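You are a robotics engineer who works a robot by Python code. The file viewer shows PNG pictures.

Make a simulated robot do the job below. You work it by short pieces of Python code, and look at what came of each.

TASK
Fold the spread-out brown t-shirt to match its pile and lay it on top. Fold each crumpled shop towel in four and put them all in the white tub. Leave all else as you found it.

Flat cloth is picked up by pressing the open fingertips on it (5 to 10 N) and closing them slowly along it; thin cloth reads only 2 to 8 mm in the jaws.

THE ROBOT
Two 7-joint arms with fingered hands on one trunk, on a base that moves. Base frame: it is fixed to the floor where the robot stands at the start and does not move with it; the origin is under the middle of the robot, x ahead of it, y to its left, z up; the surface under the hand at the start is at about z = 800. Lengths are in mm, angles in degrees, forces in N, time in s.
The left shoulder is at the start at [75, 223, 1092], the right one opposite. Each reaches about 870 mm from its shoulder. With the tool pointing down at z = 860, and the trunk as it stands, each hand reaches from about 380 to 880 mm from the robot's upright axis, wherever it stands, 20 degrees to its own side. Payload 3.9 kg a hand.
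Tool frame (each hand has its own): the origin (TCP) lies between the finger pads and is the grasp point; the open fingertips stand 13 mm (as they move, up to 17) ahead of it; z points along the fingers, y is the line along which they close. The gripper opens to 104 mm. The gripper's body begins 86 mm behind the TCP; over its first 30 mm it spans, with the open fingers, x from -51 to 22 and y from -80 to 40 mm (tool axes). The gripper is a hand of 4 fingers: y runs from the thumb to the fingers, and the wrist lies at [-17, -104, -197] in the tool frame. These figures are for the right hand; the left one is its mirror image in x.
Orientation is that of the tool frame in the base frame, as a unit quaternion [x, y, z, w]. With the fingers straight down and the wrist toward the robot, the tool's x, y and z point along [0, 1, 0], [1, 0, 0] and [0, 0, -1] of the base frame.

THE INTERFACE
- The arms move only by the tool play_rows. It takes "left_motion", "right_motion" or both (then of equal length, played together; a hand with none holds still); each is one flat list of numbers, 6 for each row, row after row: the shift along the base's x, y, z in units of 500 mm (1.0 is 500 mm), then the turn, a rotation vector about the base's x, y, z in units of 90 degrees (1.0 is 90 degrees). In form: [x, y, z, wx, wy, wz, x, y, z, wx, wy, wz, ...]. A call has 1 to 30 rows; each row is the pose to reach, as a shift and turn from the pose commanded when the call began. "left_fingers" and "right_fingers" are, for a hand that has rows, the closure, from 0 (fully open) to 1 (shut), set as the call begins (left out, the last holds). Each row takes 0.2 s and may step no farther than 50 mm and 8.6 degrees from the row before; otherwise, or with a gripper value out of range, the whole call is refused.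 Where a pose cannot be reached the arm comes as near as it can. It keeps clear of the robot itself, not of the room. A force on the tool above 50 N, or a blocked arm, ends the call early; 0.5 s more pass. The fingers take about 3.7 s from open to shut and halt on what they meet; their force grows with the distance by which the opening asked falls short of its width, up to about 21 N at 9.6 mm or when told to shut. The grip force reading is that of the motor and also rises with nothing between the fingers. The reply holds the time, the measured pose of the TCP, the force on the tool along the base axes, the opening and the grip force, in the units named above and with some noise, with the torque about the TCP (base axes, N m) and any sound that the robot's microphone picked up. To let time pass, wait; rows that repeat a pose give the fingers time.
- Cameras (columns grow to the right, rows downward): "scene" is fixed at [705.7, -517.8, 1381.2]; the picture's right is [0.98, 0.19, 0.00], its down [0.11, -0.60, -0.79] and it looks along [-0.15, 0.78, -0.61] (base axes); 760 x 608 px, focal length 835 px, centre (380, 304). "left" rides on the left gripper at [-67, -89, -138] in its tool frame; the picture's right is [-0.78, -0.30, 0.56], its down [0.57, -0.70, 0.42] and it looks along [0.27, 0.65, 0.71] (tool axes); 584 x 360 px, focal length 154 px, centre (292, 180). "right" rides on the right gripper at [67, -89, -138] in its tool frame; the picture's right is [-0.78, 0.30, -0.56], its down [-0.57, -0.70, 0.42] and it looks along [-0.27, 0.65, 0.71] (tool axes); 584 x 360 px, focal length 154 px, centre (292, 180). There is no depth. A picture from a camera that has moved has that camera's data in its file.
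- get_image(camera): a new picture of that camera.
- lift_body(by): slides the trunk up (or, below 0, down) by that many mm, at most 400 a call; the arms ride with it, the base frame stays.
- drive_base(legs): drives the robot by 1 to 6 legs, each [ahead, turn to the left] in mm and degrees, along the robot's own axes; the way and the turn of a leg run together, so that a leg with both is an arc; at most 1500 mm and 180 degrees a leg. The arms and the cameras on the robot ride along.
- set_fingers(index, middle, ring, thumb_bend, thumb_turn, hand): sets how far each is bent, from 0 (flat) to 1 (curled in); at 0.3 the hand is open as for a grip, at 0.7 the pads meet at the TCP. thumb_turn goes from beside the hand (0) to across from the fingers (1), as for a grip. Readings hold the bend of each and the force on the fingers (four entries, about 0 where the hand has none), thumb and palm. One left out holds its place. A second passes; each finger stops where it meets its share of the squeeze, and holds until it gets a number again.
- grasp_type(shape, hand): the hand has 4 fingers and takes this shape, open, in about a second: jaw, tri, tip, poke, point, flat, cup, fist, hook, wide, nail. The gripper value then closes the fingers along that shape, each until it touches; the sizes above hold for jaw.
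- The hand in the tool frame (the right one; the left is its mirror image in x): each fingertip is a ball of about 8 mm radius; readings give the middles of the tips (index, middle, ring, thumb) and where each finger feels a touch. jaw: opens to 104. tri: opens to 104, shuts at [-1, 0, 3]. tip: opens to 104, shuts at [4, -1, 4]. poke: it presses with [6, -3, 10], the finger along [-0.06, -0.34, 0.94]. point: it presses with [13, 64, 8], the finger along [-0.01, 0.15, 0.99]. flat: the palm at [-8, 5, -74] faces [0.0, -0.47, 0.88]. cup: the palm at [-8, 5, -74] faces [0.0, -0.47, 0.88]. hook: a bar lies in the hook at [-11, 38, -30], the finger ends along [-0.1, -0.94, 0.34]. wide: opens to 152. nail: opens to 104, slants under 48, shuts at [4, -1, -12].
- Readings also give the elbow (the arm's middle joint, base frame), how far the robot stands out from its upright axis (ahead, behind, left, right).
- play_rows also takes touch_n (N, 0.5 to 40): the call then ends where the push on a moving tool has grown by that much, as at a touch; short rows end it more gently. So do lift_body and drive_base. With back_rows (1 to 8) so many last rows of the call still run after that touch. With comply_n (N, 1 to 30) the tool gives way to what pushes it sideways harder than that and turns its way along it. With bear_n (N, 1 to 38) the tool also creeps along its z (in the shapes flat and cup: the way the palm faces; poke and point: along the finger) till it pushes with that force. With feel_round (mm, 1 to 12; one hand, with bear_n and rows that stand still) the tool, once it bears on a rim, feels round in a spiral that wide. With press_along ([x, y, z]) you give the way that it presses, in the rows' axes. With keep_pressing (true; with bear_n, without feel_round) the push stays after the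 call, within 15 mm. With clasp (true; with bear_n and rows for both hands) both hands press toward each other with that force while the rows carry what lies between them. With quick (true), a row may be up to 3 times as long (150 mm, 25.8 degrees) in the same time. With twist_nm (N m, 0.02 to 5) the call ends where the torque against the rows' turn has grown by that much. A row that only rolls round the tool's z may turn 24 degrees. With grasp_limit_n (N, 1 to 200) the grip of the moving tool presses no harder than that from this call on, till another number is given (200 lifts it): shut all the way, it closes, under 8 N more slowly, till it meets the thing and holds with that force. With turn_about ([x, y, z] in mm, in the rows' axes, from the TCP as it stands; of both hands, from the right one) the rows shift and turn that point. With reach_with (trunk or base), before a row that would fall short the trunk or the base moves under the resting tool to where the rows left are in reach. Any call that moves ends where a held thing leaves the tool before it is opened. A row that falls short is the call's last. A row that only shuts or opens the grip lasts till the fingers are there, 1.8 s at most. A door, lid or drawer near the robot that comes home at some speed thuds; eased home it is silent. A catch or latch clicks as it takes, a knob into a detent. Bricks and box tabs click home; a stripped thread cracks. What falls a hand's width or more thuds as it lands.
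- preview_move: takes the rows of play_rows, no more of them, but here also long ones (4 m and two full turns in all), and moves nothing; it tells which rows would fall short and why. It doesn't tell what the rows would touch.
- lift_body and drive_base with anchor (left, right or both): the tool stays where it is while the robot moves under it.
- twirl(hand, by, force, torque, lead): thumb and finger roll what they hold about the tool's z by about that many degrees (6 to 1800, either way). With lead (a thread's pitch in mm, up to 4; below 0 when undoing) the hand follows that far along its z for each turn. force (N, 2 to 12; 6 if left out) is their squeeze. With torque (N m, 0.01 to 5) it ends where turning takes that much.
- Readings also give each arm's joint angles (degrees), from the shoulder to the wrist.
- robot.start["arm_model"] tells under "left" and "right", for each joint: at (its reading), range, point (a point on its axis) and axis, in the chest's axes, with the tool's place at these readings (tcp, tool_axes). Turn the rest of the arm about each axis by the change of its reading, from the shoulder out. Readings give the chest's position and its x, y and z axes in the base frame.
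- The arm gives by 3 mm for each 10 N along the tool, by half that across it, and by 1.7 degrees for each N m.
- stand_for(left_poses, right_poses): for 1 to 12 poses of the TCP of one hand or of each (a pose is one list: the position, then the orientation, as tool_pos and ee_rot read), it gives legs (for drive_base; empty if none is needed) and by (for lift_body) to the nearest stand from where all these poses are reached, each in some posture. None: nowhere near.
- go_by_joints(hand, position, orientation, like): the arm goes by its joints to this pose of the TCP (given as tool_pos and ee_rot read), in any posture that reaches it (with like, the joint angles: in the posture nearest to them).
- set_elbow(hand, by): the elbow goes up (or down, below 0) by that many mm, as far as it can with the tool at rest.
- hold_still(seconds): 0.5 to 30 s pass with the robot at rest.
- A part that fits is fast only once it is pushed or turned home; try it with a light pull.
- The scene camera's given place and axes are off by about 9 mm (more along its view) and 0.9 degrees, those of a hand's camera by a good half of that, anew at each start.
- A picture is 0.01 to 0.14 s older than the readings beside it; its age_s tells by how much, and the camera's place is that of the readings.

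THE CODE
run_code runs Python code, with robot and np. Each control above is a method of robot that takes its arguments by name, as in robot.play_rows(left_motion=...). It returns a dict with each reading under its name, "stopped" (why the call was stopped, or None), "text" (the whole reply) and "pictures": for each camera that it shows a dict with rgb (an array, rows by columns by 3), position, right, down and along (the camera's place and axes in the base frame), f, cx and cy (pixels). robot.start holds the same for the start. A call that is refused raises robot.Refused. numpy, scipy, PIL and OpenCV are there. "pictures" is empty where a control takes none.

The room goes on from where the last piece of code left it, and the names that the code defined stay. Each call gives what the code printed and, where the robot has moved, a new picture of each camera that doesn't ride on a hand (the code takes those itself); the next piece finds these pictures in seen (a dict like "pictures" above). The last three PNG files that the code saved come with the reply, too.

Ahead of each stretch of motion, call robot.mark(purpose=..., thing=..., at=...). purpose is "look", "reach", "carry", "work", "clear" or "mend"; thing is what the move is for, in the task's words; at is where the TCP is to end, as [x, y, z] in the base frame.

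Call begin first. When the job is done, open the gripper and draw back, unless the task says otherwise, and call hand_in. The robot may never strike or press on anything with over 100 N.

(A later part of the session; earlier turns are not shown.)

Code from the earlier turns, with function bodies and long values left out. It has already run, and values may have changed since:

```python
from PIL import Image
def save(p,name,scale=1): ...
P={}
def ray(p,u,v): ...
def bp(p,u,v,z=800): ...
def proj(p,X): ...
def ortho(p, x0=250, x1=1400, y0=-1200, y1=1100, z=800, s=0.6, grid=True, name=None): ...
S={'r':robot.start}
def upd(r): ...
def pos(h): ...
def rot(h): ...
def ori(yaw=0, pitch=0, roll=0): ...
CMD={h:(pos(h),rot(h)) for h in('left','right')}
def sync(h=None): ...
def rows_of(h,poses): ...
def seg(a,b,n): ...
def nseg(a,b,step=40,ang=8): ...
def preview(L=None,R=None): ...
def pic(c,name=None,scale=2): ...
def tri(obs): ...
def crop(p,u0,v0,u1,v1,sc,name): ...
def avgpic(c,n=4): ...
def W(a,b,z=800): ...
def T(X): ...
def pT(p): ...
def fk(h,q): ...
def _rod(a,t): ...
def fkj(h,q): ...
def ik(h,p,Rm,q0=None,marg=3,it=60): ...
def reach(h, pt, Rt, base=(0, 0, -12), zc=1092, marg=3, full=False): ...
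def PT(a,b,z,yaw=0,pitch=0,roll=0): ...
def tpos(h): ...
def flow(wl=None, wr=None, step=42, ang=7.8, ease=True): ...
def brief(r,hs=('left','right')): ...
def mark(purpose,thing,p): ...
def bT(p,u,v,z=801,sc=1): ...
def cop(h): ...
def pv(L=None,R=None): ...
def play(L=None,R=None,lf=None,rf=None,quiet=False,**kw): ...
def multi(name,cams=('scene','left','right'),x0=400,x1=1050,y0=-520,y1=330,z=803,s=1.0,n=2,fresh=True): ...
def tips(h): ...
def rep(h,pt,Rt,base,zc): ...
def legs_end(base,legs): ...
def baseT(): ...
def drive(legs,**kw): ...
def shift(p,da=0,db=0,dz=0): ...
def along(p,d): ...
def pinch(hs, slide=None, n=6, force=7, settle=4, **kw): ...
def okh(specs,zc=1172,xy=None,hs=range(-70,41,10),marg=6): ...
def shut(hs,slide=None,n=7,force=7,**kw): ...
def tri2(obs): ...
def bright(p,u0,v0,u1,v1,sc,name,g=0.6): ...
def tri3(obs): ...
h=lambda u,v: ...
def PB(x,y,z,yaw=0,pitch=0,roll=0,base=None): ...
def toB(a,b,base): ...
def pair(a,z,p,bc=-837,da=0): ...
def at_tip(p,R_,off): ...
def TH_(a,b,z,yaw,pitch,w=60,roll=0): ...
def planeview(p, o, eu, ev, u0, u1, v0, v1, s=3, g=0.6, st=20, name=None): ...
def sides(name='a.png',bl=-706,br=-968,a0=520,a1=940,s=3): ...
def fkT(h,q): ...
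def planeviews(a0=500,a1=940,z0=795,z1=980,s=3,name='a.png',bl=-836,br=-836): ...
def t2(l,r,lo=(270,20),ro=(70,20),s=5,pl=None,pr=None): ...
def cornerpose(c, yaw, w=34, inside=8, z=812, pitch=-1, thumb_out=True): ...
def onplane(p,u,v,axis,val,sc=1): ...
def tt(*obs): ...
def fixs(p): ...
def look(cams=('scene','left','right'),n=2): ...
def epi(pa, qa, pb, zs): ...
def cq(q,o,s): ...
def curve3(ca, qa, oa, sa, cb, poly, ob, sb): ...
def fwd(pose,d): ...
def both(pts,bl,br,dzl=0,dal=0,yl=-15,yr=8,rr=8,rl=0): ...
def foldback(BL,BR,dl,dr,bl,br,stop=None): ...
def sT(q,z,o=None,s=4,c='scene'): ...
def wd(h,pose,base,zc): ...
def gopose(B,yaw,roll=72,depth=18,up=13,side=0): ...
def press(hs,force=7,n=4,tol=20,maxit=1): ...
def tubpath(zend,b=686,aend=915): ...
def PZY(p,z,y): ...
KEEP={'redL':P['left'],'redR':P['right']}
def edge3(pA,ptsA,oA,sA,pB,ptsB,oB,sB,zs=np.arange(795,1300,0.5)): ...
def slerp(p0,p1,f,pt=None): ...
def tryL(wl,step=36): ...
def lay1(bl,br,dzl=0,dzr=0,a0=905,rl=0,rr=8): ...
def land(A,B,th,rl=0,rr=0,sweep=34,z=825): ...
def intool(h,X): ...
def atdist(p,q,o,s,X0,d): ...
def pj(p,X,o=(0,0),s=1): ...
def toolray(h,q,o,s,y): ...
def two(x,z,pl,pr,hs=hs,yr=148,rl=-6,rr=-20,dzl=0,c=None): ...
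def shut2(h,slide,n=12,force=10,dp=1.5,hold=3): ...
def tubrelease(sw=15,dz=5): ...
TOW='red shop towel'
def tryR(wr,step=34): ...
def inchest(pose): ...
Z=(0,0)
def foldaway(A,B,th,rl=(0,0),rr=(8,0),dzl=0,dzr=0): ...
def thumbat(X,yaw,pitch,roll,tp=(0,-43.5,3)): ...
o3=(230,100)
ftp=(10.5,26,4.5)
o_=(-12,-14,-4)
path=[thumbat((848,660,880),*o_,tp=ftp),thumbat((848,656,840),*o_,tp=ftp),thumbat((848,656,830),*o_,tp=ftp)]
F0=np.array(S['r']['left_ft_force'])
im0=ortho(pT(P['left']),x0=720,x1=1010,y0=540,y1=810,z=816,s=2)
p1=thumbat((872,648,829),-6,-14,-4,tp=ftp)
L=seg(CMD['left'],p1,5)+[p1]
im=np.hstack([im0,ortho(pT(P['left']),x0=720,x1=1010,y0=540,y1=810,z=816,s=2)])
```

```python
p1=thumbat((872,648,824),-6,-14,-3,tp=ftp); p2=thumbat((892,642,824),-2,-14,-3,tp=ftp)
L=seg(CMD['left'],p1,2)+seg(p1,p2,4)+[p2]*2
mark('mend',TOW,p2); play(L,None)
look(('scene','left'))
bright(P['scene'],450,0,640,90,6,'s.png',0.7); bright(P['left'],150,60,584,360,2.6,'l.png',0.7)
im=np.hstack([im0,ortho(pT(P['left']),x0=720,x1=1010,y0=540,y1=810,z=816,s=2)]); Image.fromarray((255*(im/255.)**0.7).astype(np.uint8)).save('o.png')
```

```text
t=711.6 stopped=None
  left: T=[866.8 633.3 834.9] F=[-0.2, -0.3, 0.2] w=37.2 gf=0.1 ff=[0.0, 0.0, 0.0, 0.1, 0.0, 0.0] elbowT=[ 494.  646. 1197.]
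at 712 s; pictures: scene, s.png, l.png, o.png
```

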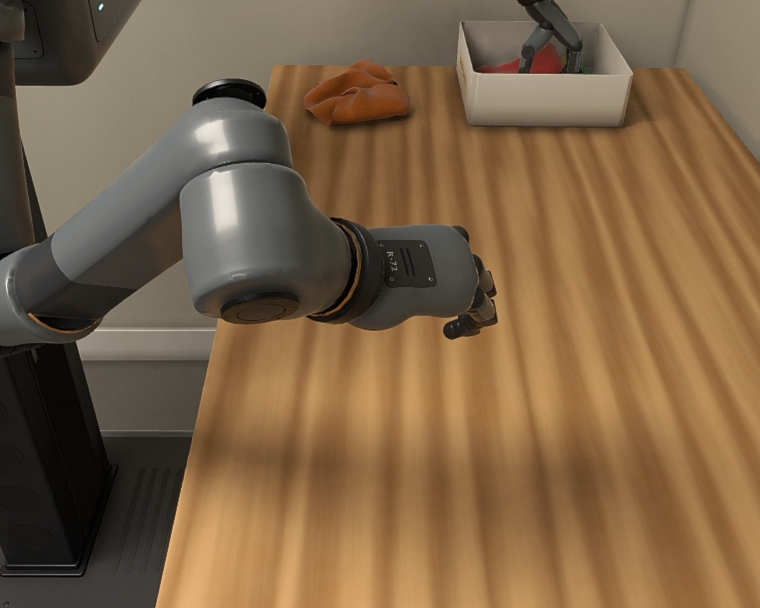

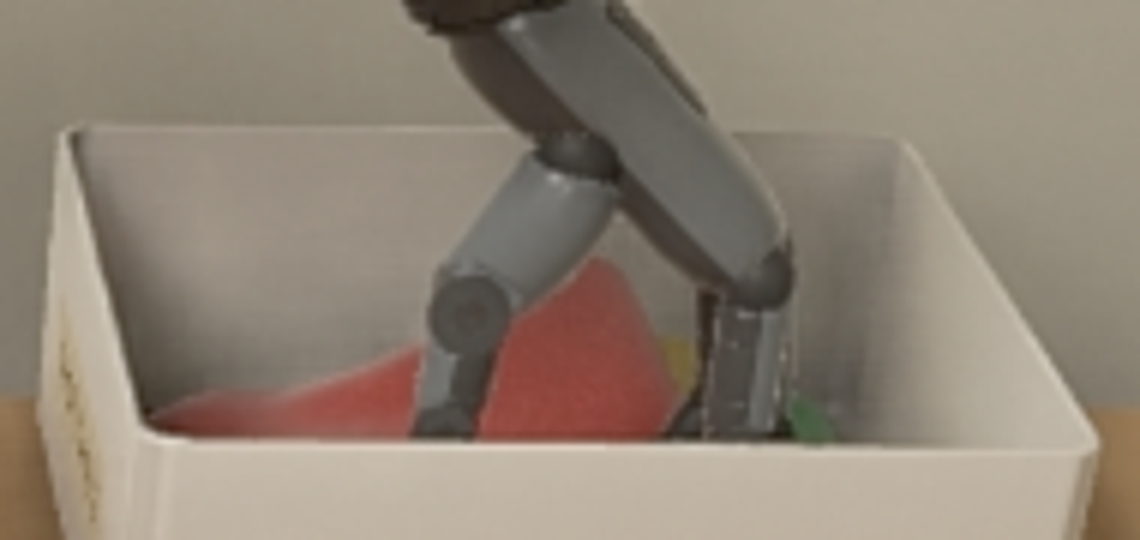

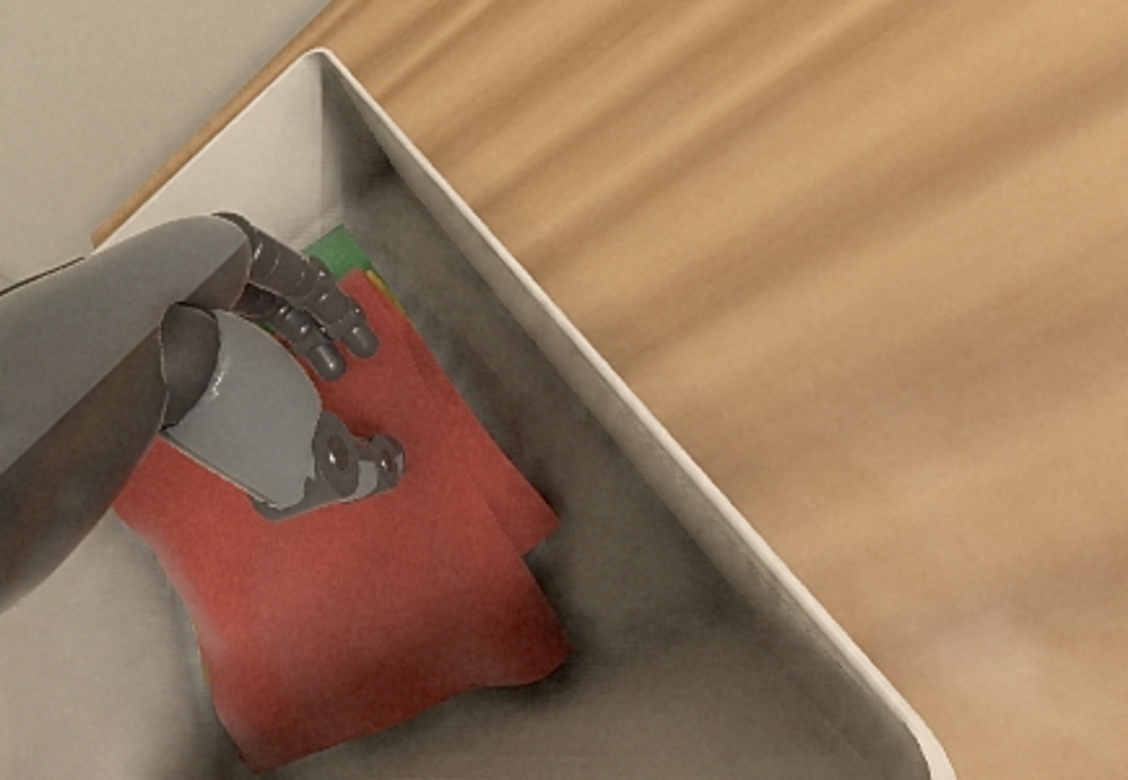

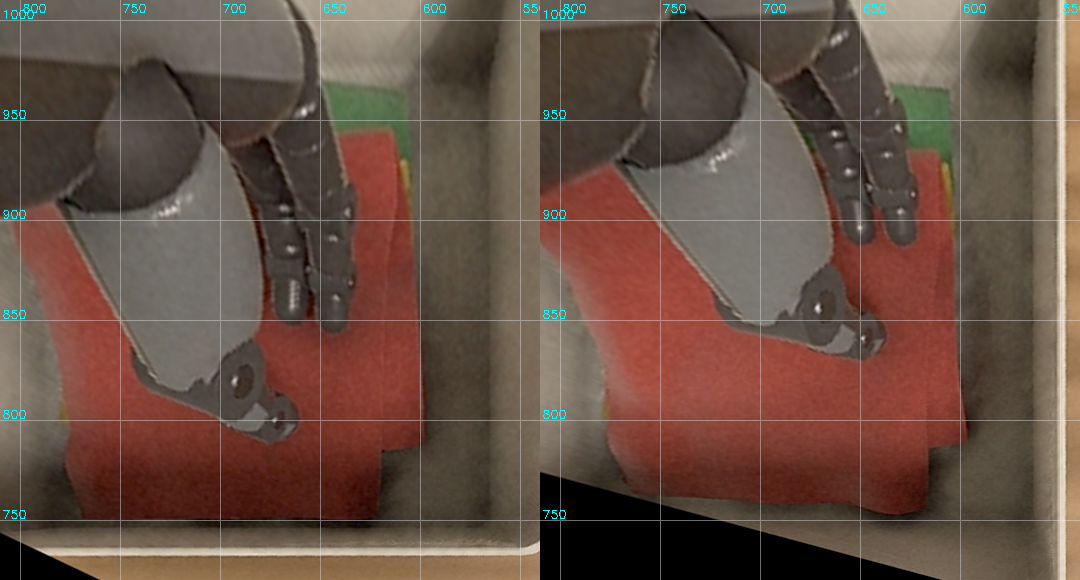

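```python
p1=thumbat((892,642,819.5),-2,-14,-1,tp=ftp); p2=thumbat((911,637,820),2,-14,-1,tp=ftp)
L=seg(CMD['left'],p1,2)+seg(p1,p2,4)+[p2]*2
mark('mend',TOW,p2); play(L,None)
look(('scene','left'))
bright(P['scene'],450,0,640,90,6,'s.png',0.7); bright(P['left'],150,60,584,360,2.6,'l.png',0.7)
im=np.hstack([im0,ortho(pT(P['left']),x0=720,x1=1010,y0=540,y1=810,z=816,s=2)]); Image.fromarray((255*(im/255.)**0.7).astype(np.uint8)).save('o.png')
```

```text
t=713.6 stopped=None
  left: T=[885.9 626.2 830.7] F=[-0.7, -0.1, 1.5] w=35.0 gf=0.0 ff=[0.0, 0.1, 0.0, 0.1, 0.0, 0.1] elbowT=[ 510.  628. 1189.]
at 714 s; pictures: scene, s.png, l.png, o.png
```

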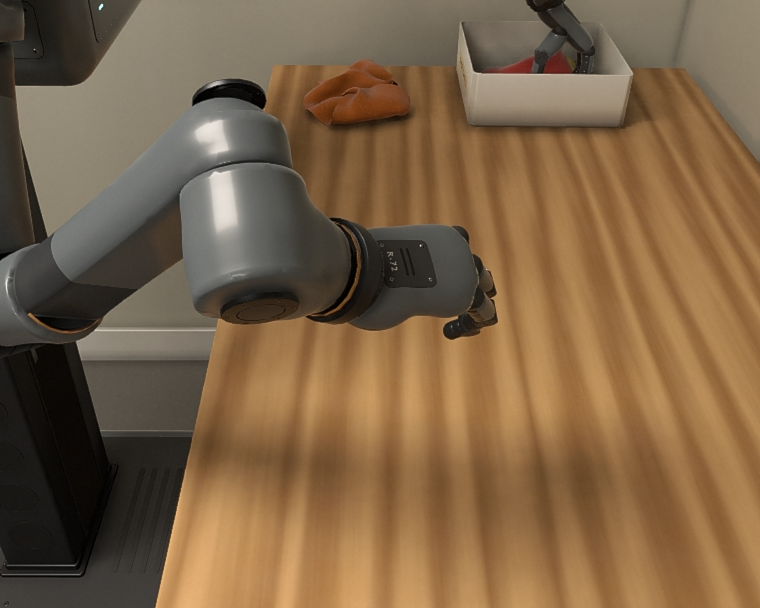

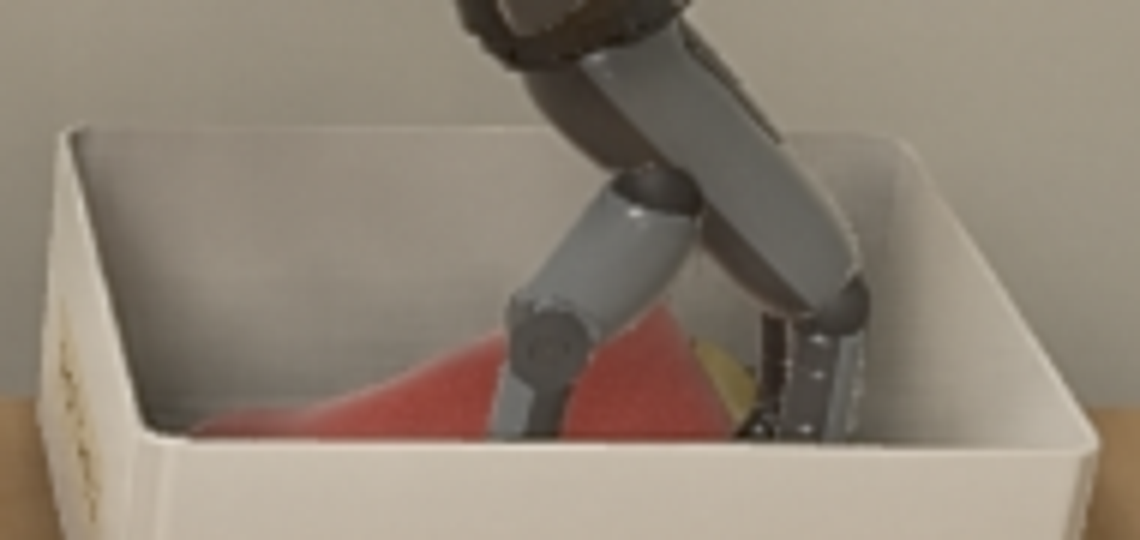

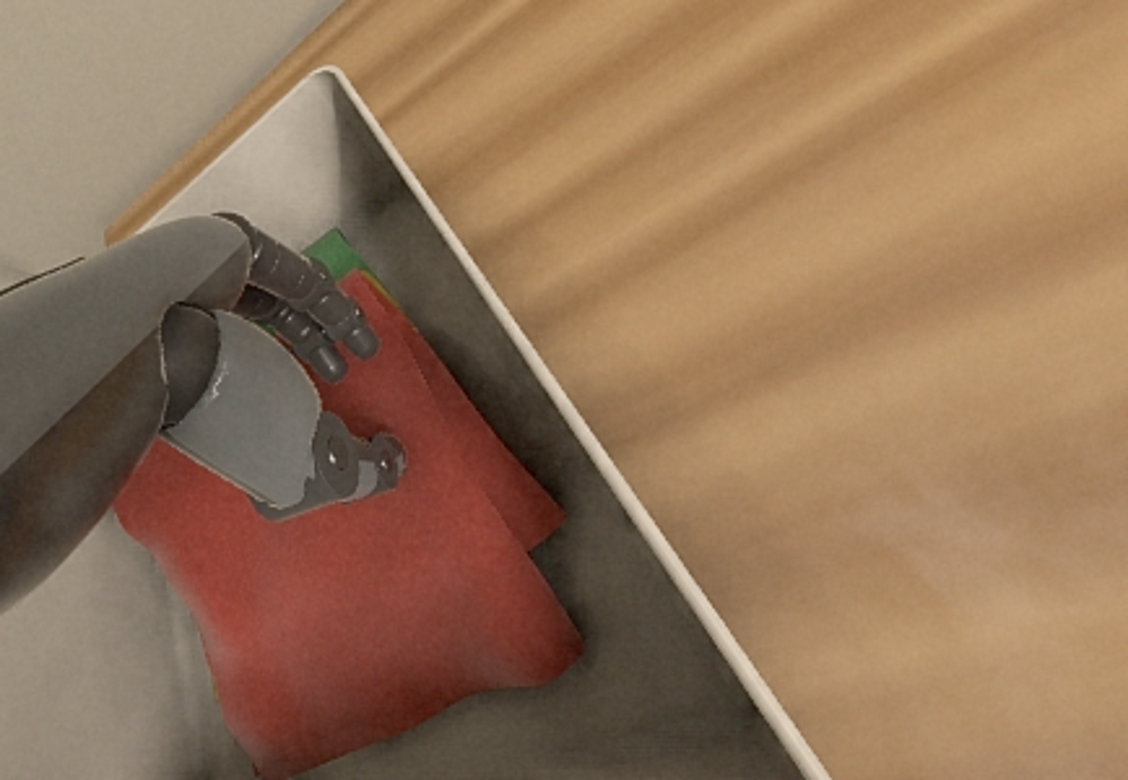

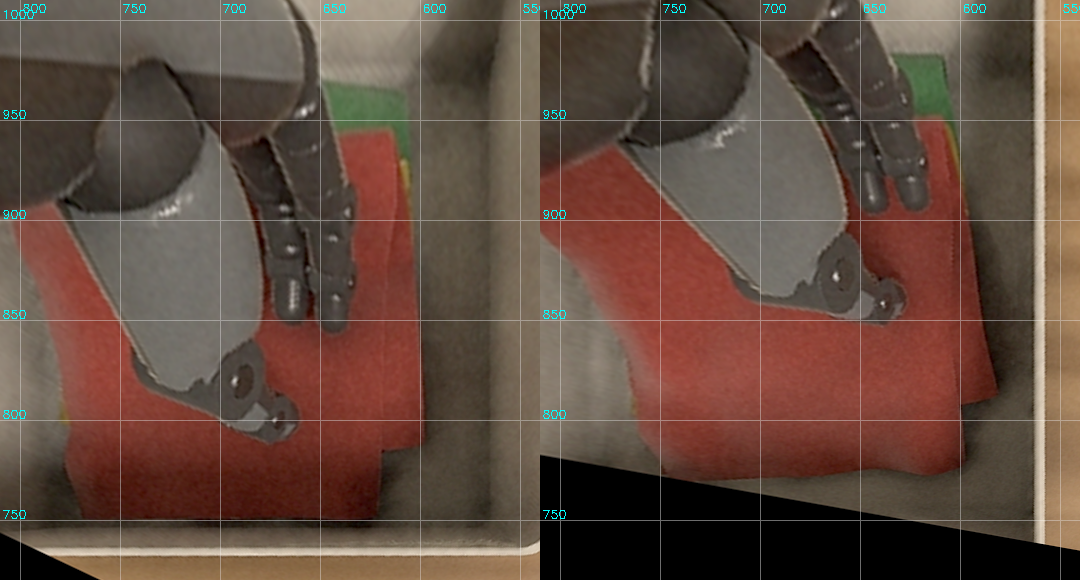

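```python
a,b,z=T(CMD['left'][0])
wl=[PT(a-2,b+1,z+25,2,-14,-1),PT(a-12,b+18,z+80,-2,-15,0),PT(845,680,965,-8,-15,0)]
L,_=flow(wl,None,step=24)
if pv(L,None):
    mark('clear',TOW,L[-1]); play(L,None)
look(('scene','left')); KEEP['t4']=P['left']
bright(P['scene'],280,0,660,160,3,'s.png',0.7); bright(P['left'],230,100,430,300,5,'l.png',0.7)
im=ortho(pT(P['left']),x0=720,x1=1010,y0=540,y1=810,z=820,s=3); Image.fromarray((255*(im/255.)**0.7).astype(np.uint8)).save('o.png')
```

```text
every row is in reach
t=715.6 stopped=None
  left: T=[844.  680.3 964.6] F=[0.2, 0.0, 0.2] w=36.4 gf=0.0 ff=[0.0, 0.0, 0.0, 0.1, 0.0, 0.1] elbowT=[ 453.  684. 1263.]
at 716 s; pictures: scene, s.png, l.png, o.png
```

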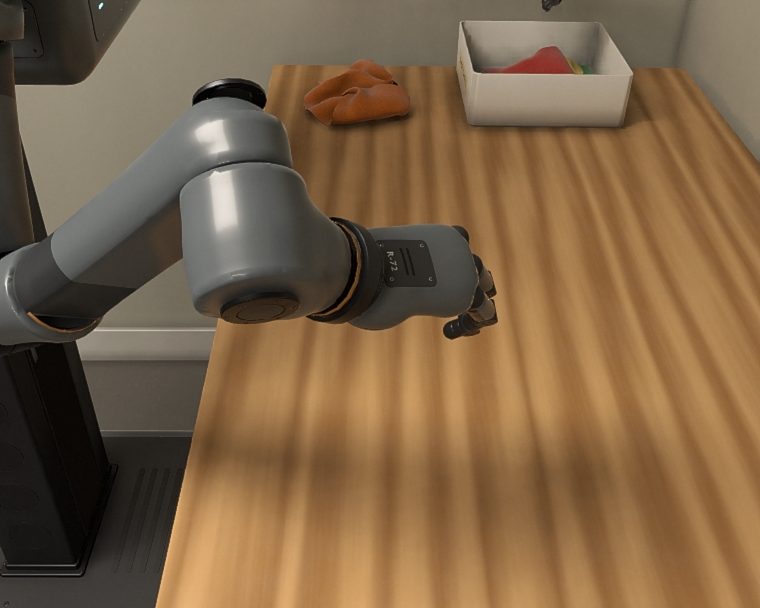

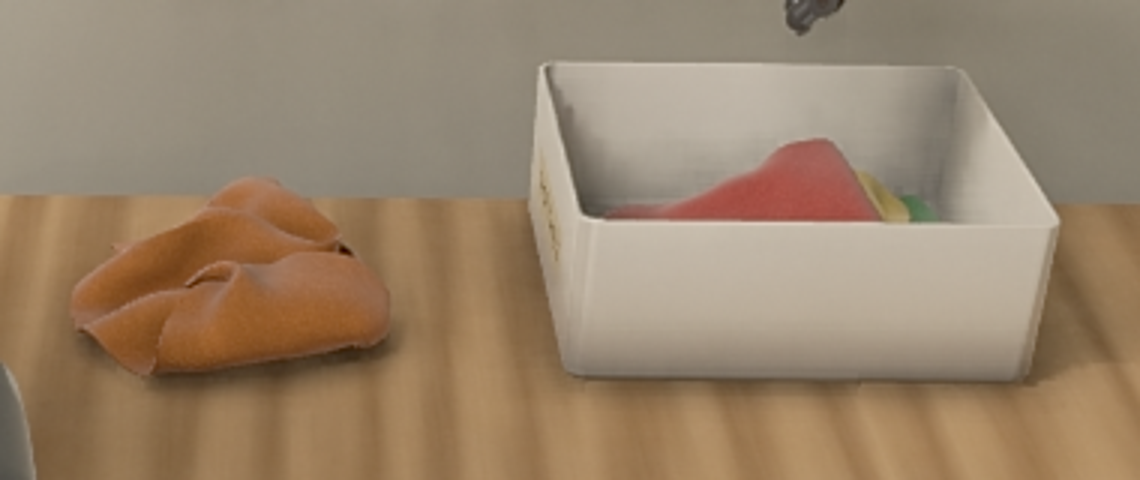

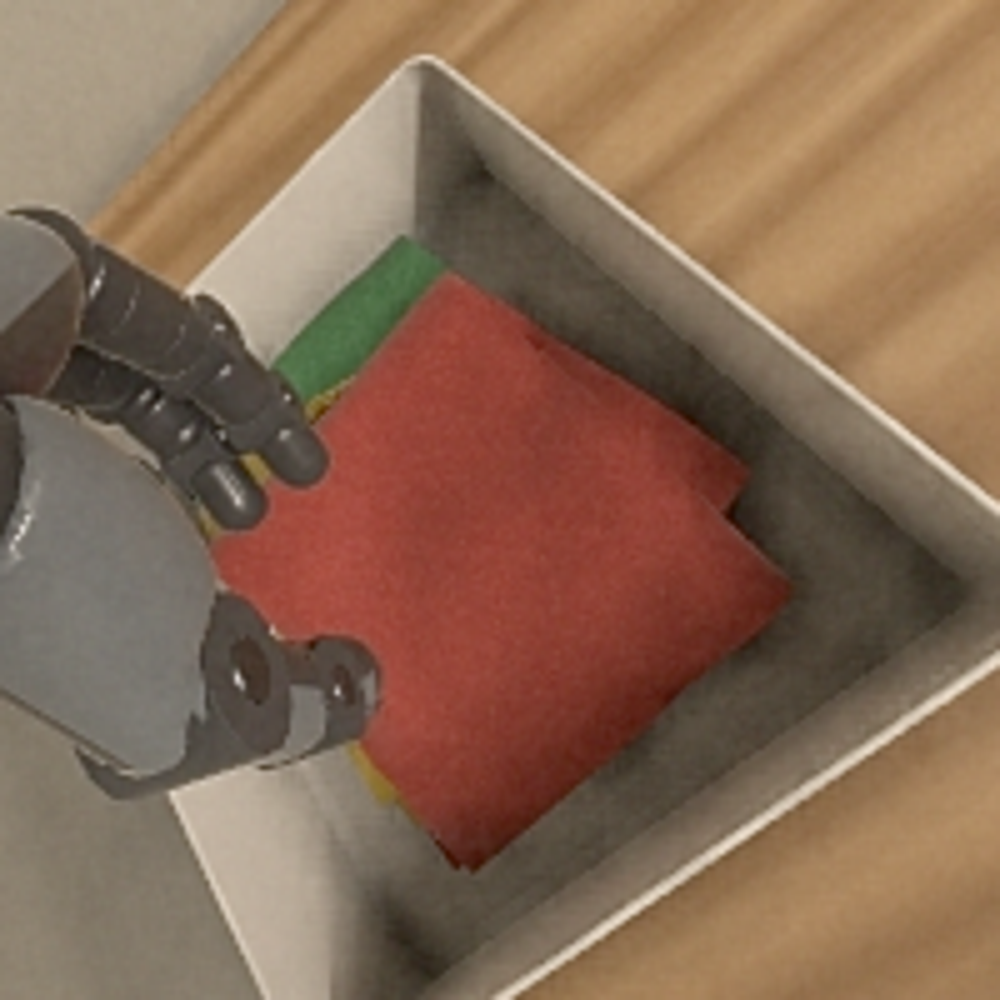

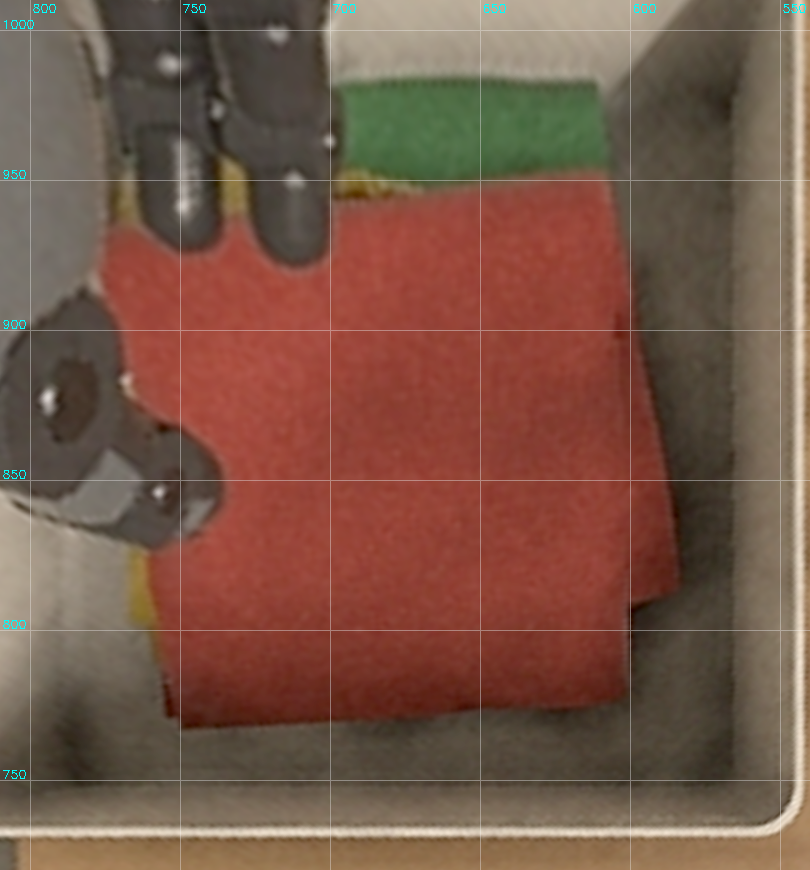

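```python
TOW='orange shop towel'; KEEP['o_b']=P['left']
wl=[PT(760,690,975,-8,-14,0),PT(655,700,965,-8,-12,0)]
L,_=flow(wl,None,step=32)
if pv(L,None):
    mark('reach',TOW,L[-1]); play(L,None)
look(('scene','left'),3); KEEP['o_c']=P['left']; KEEP['o_s']=P['scene']
bright(P['scene'],290,45,430,140,8,'s.png',0.7); save(P['left'],'l.png',2)
im=ortho(pT(P['left']),x0=440,x1=720,y0=520,y1=820,z=825,s=3.3); Image.fromarray((255*(im/255.)**0.65).astype(np.uint8)).save('o.png')
```

```text
every row is in reach
t=717.7 stopped=None
  left: T=[654.3 700.1 963.7] F=[0.1, -0.3, 0.3] w=36.4 gf=0.0 ff=[0.1, 0.0, 0.0, 0.1, 0.0, 0.0] elbowT=[ 277.  722. 1329.]
at 718 s; pictures: scene, s.png, l.png, o.png
```

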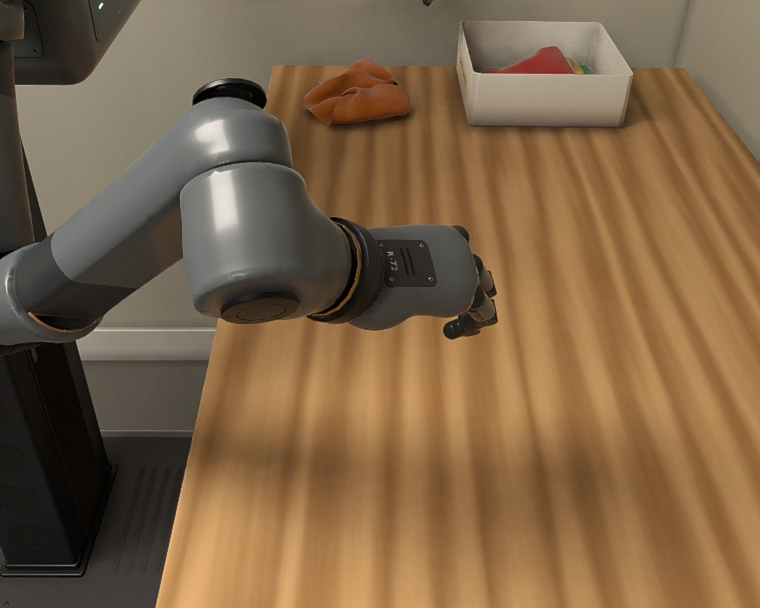

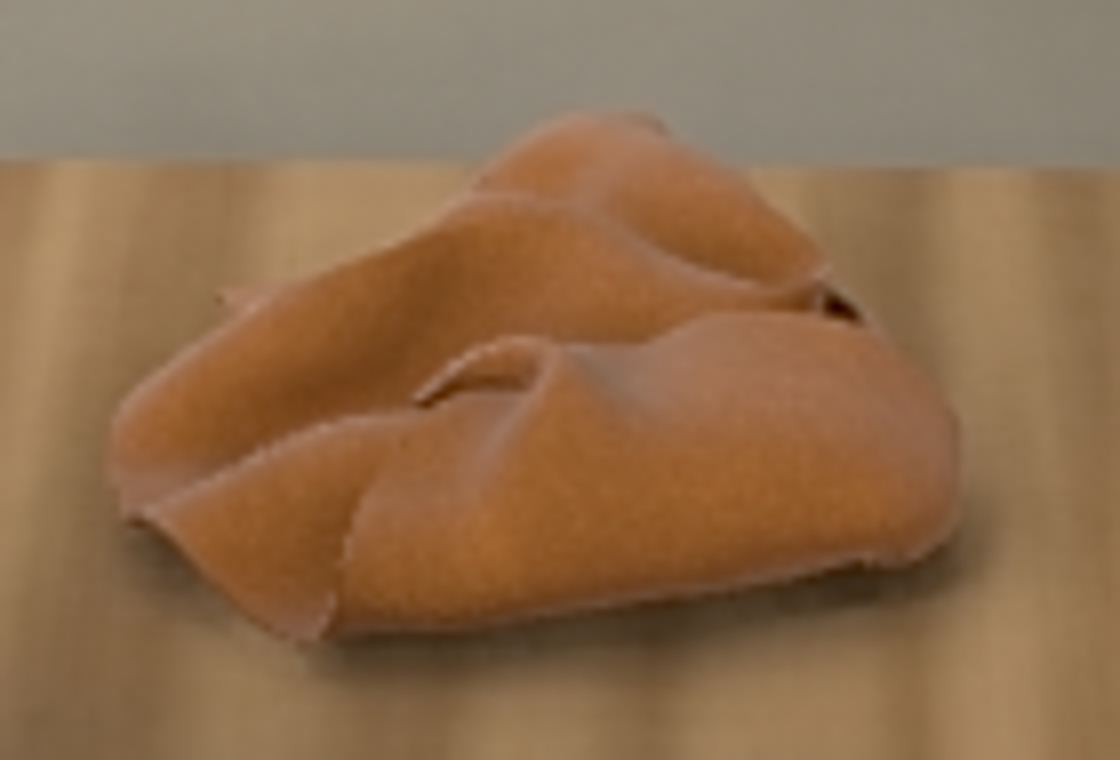

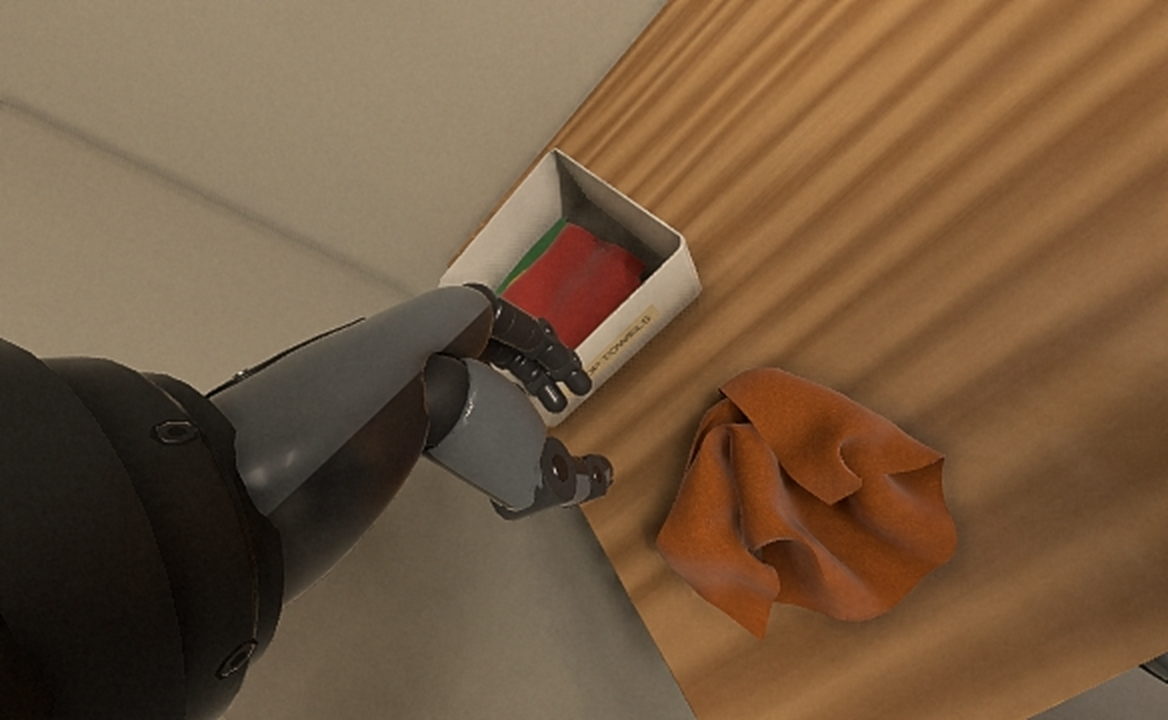

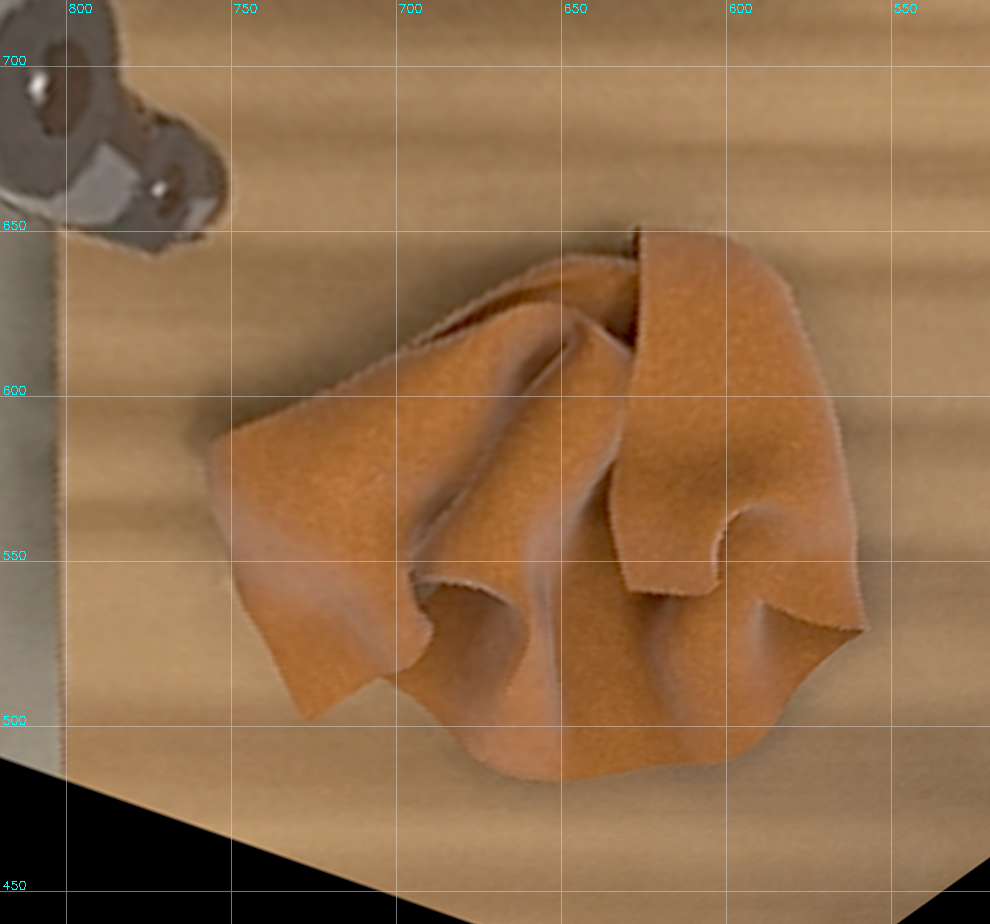

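```python
oS=(290,45)
print('c1',tt(('scene',(415,405),oS,8),('left',(830,503),Z,2)))
print('c2',tt(('scene',(218,293),oS,8),('left',(763,637),Z,2)))
bright(P['left'],320,175,490,330,6,'l.png',0.6)
print(list(KEEP.keys()))
for k in KEEP:
    p=KEEP[k]
    if isinstance(p,dict) and 'position' in p: print(k,np.round(T(p['position'])),pj(p,(560,650,830)))
```

```text
c1 (array([539., 628., 818.]), [[1.1, 0.1], [1.3, 1.3]])
c2 (array([493., 734., 798.]), [[0.8, 0.2], [0.8, 1.3]])
['redL', 'redR', 'tubfront', 'o_a', 'o_s', 't1', 't2', 't3', 't4', 'o_b', 'o_c']
redL [ 580.  513. 1129.] [384. 417.]
redR [565. 240. 949.] [356.  83.]
tubfront [ 596.  605. 1144.] [430. 365.]
o_a [ 596.  609. 1145.] [435. 362.]
o_s [ 583. -653. 1381.] [356.  83.]
t1 [ 794.  613. 1076.] [ 929. 1207.]
t2 [ 712.  687. 1021.] [-1149.  -554.]
t3 [ 774.  630. 1130.] [525. 406.]
t4 [ 783.  620. 1120.] [536. 435.]
o_b [ 783.  620. 1120.] [536. 435.]
o_c [ 586.  642. 1117.] [392. 249.]
at 718 s; pictures: l.png
```

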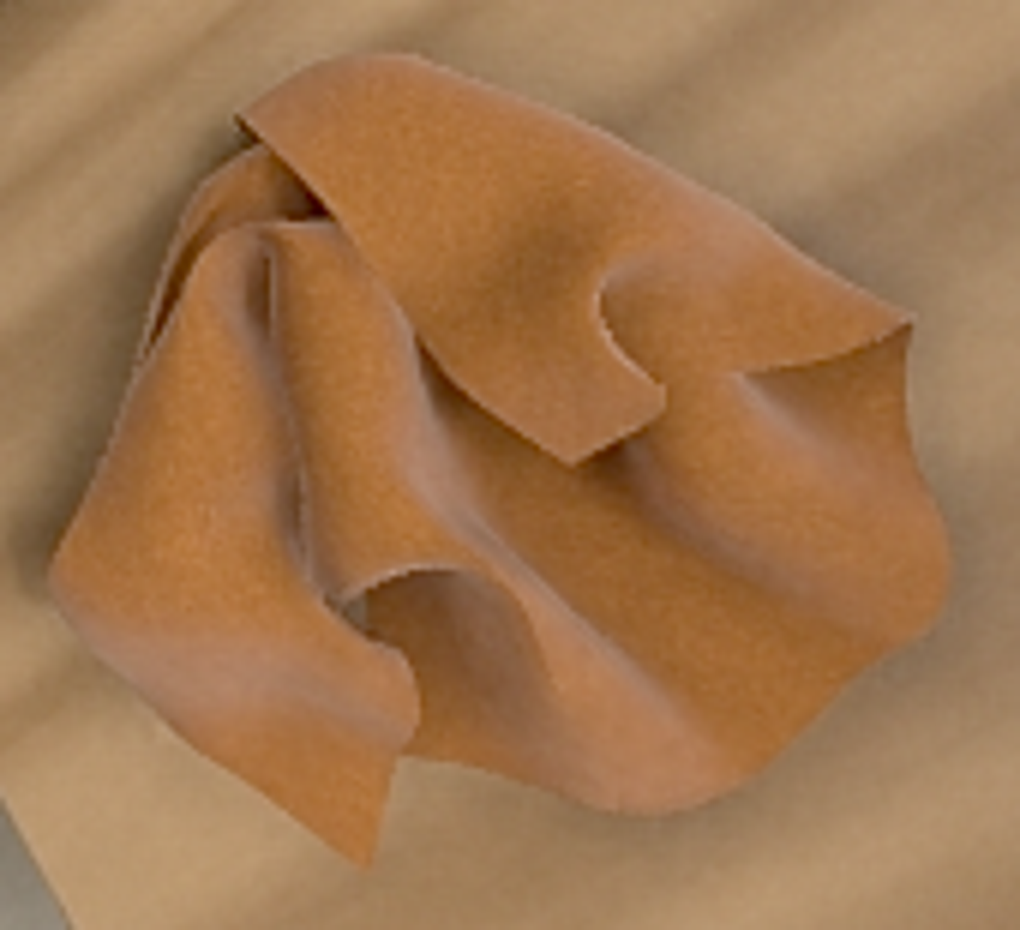

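```python
ims=[]
for z in (805,820,835):
    row=[ortho(pT(KEEP[k]),x0=480,x1=620,y0=560,y1=700,z=z,s=2.7) for k in ('o_c','redR','o_s')]
    ims.append(np.hstack(row))
im=np.vstack(ims); Image.fromarray((255*(im/255.)**0.65).astype(np.uint8)).save('o.png')
u,v=pj(KEEP['redR'],(560,650,820)); print(u,v)
bright(KEEP['redR'],int(u)-70,max(0,int(v)-50),int(u)+70,int(v)+50,8,'r.png',0.65)
```

```text
351.0 83.0
at 718 s; pictures: o.png, r.png
```

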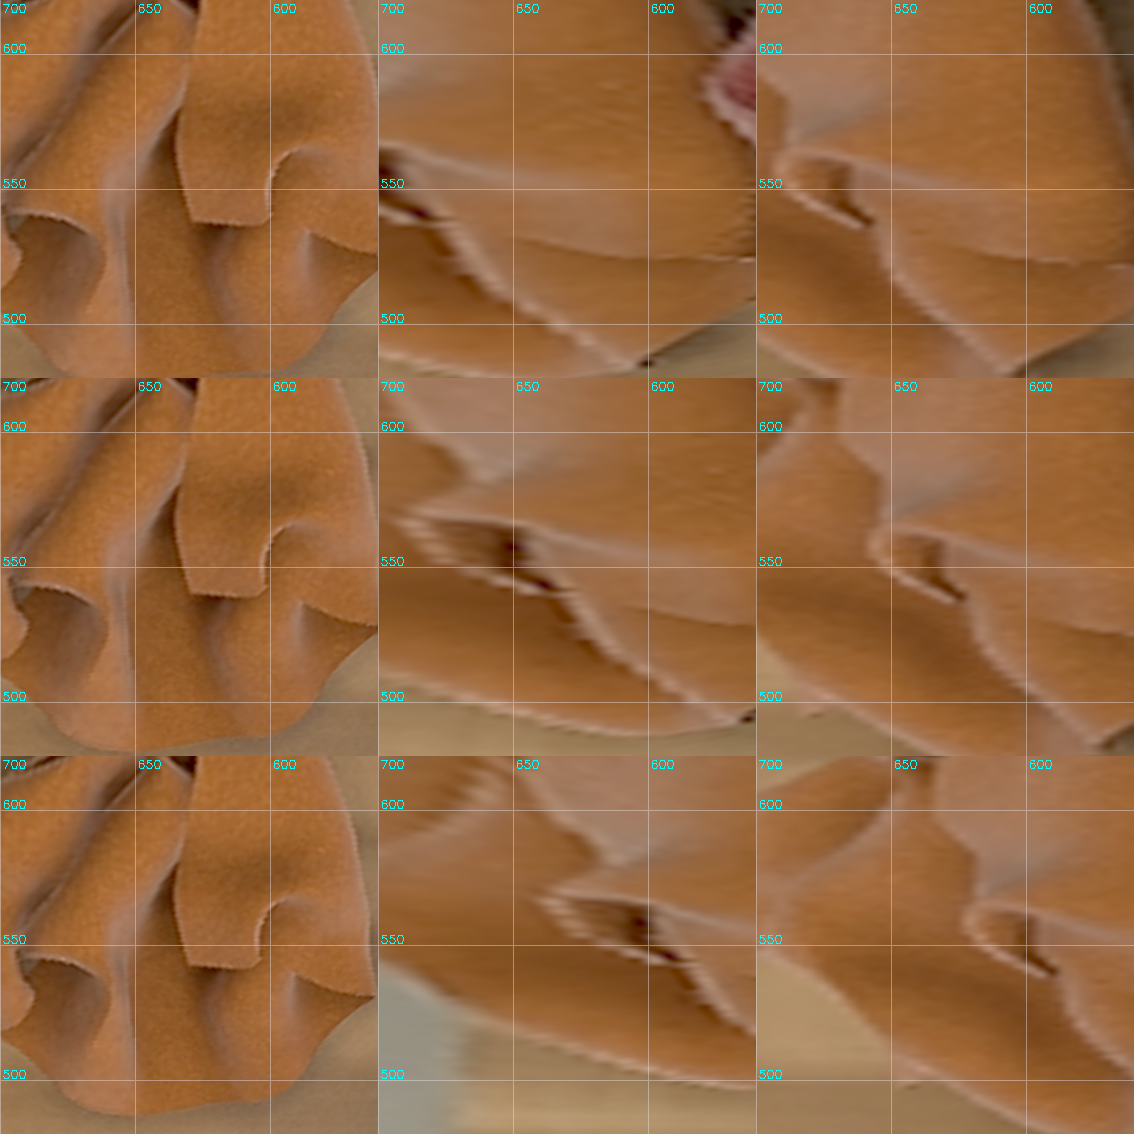

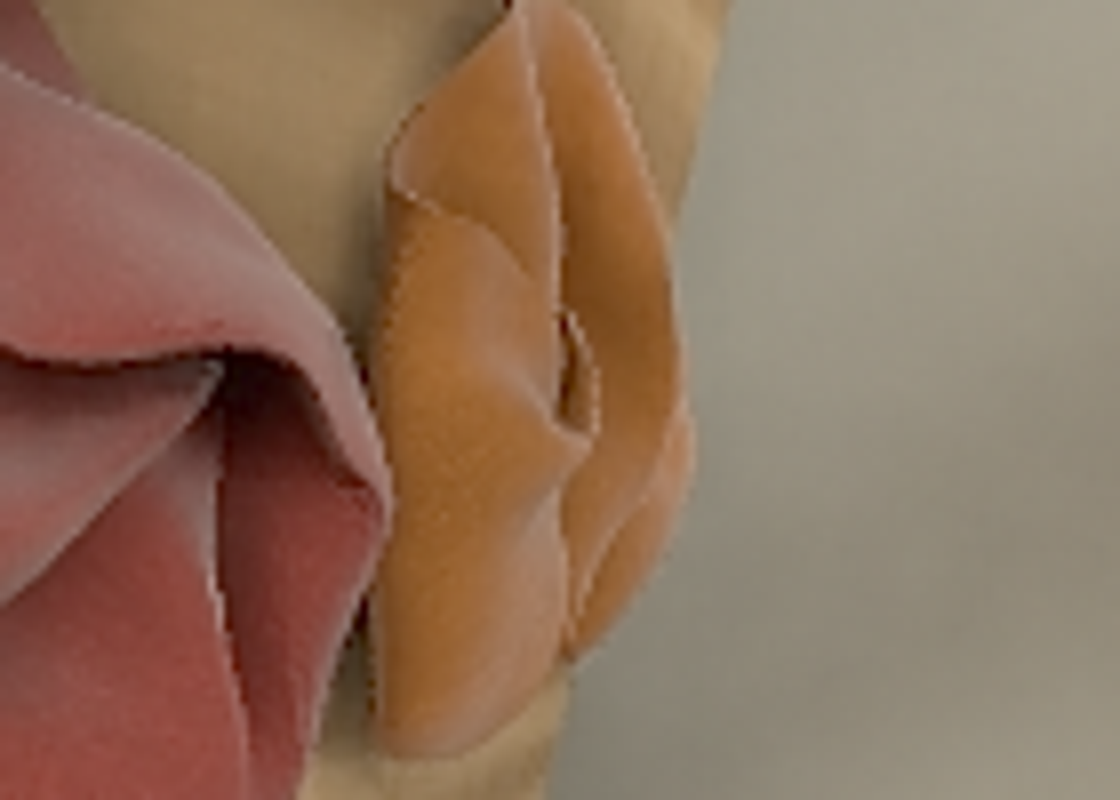

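```python
wl=[PT(590,665,925,-12,3,0),PT(537,632,872,-15,16,0)]
L,_=flow(wl,None,step=26)
if pv(L,None):
    mark('reach',TOW,L[-1]); play(L,None,lf=0.70)
look(('scene','left'),3); KEEP['o_d']=P['left']
bright(P['scene'],270,20,430,140,7,'s.png',0.7); save(P['left'],'l.png',2); bright(P['left'],260,130,420,290,6,'o.png',0.6)
print(tips('left'),np.round(T(P['left']['position'])))
```

```text
every row is in reach
t=721.8 stopped=None
  left: T=[536.3 631.9 871.4] F=[0.5, -0.3, 0.2] w=31.1 gf=0.0 ff=[0.0, 0.1, 0.0, 0.0, 0.1, 0.0] elbowT=[ 306.  697. 1373.]
[[557. 617. 874.]
 [562. 636. 874.]
 [567. 657. 878.]
 [514. 637. 862.]] [399. 599. 979.]
at 722 s; pictures: scene, s.png, l.png, o.png
```

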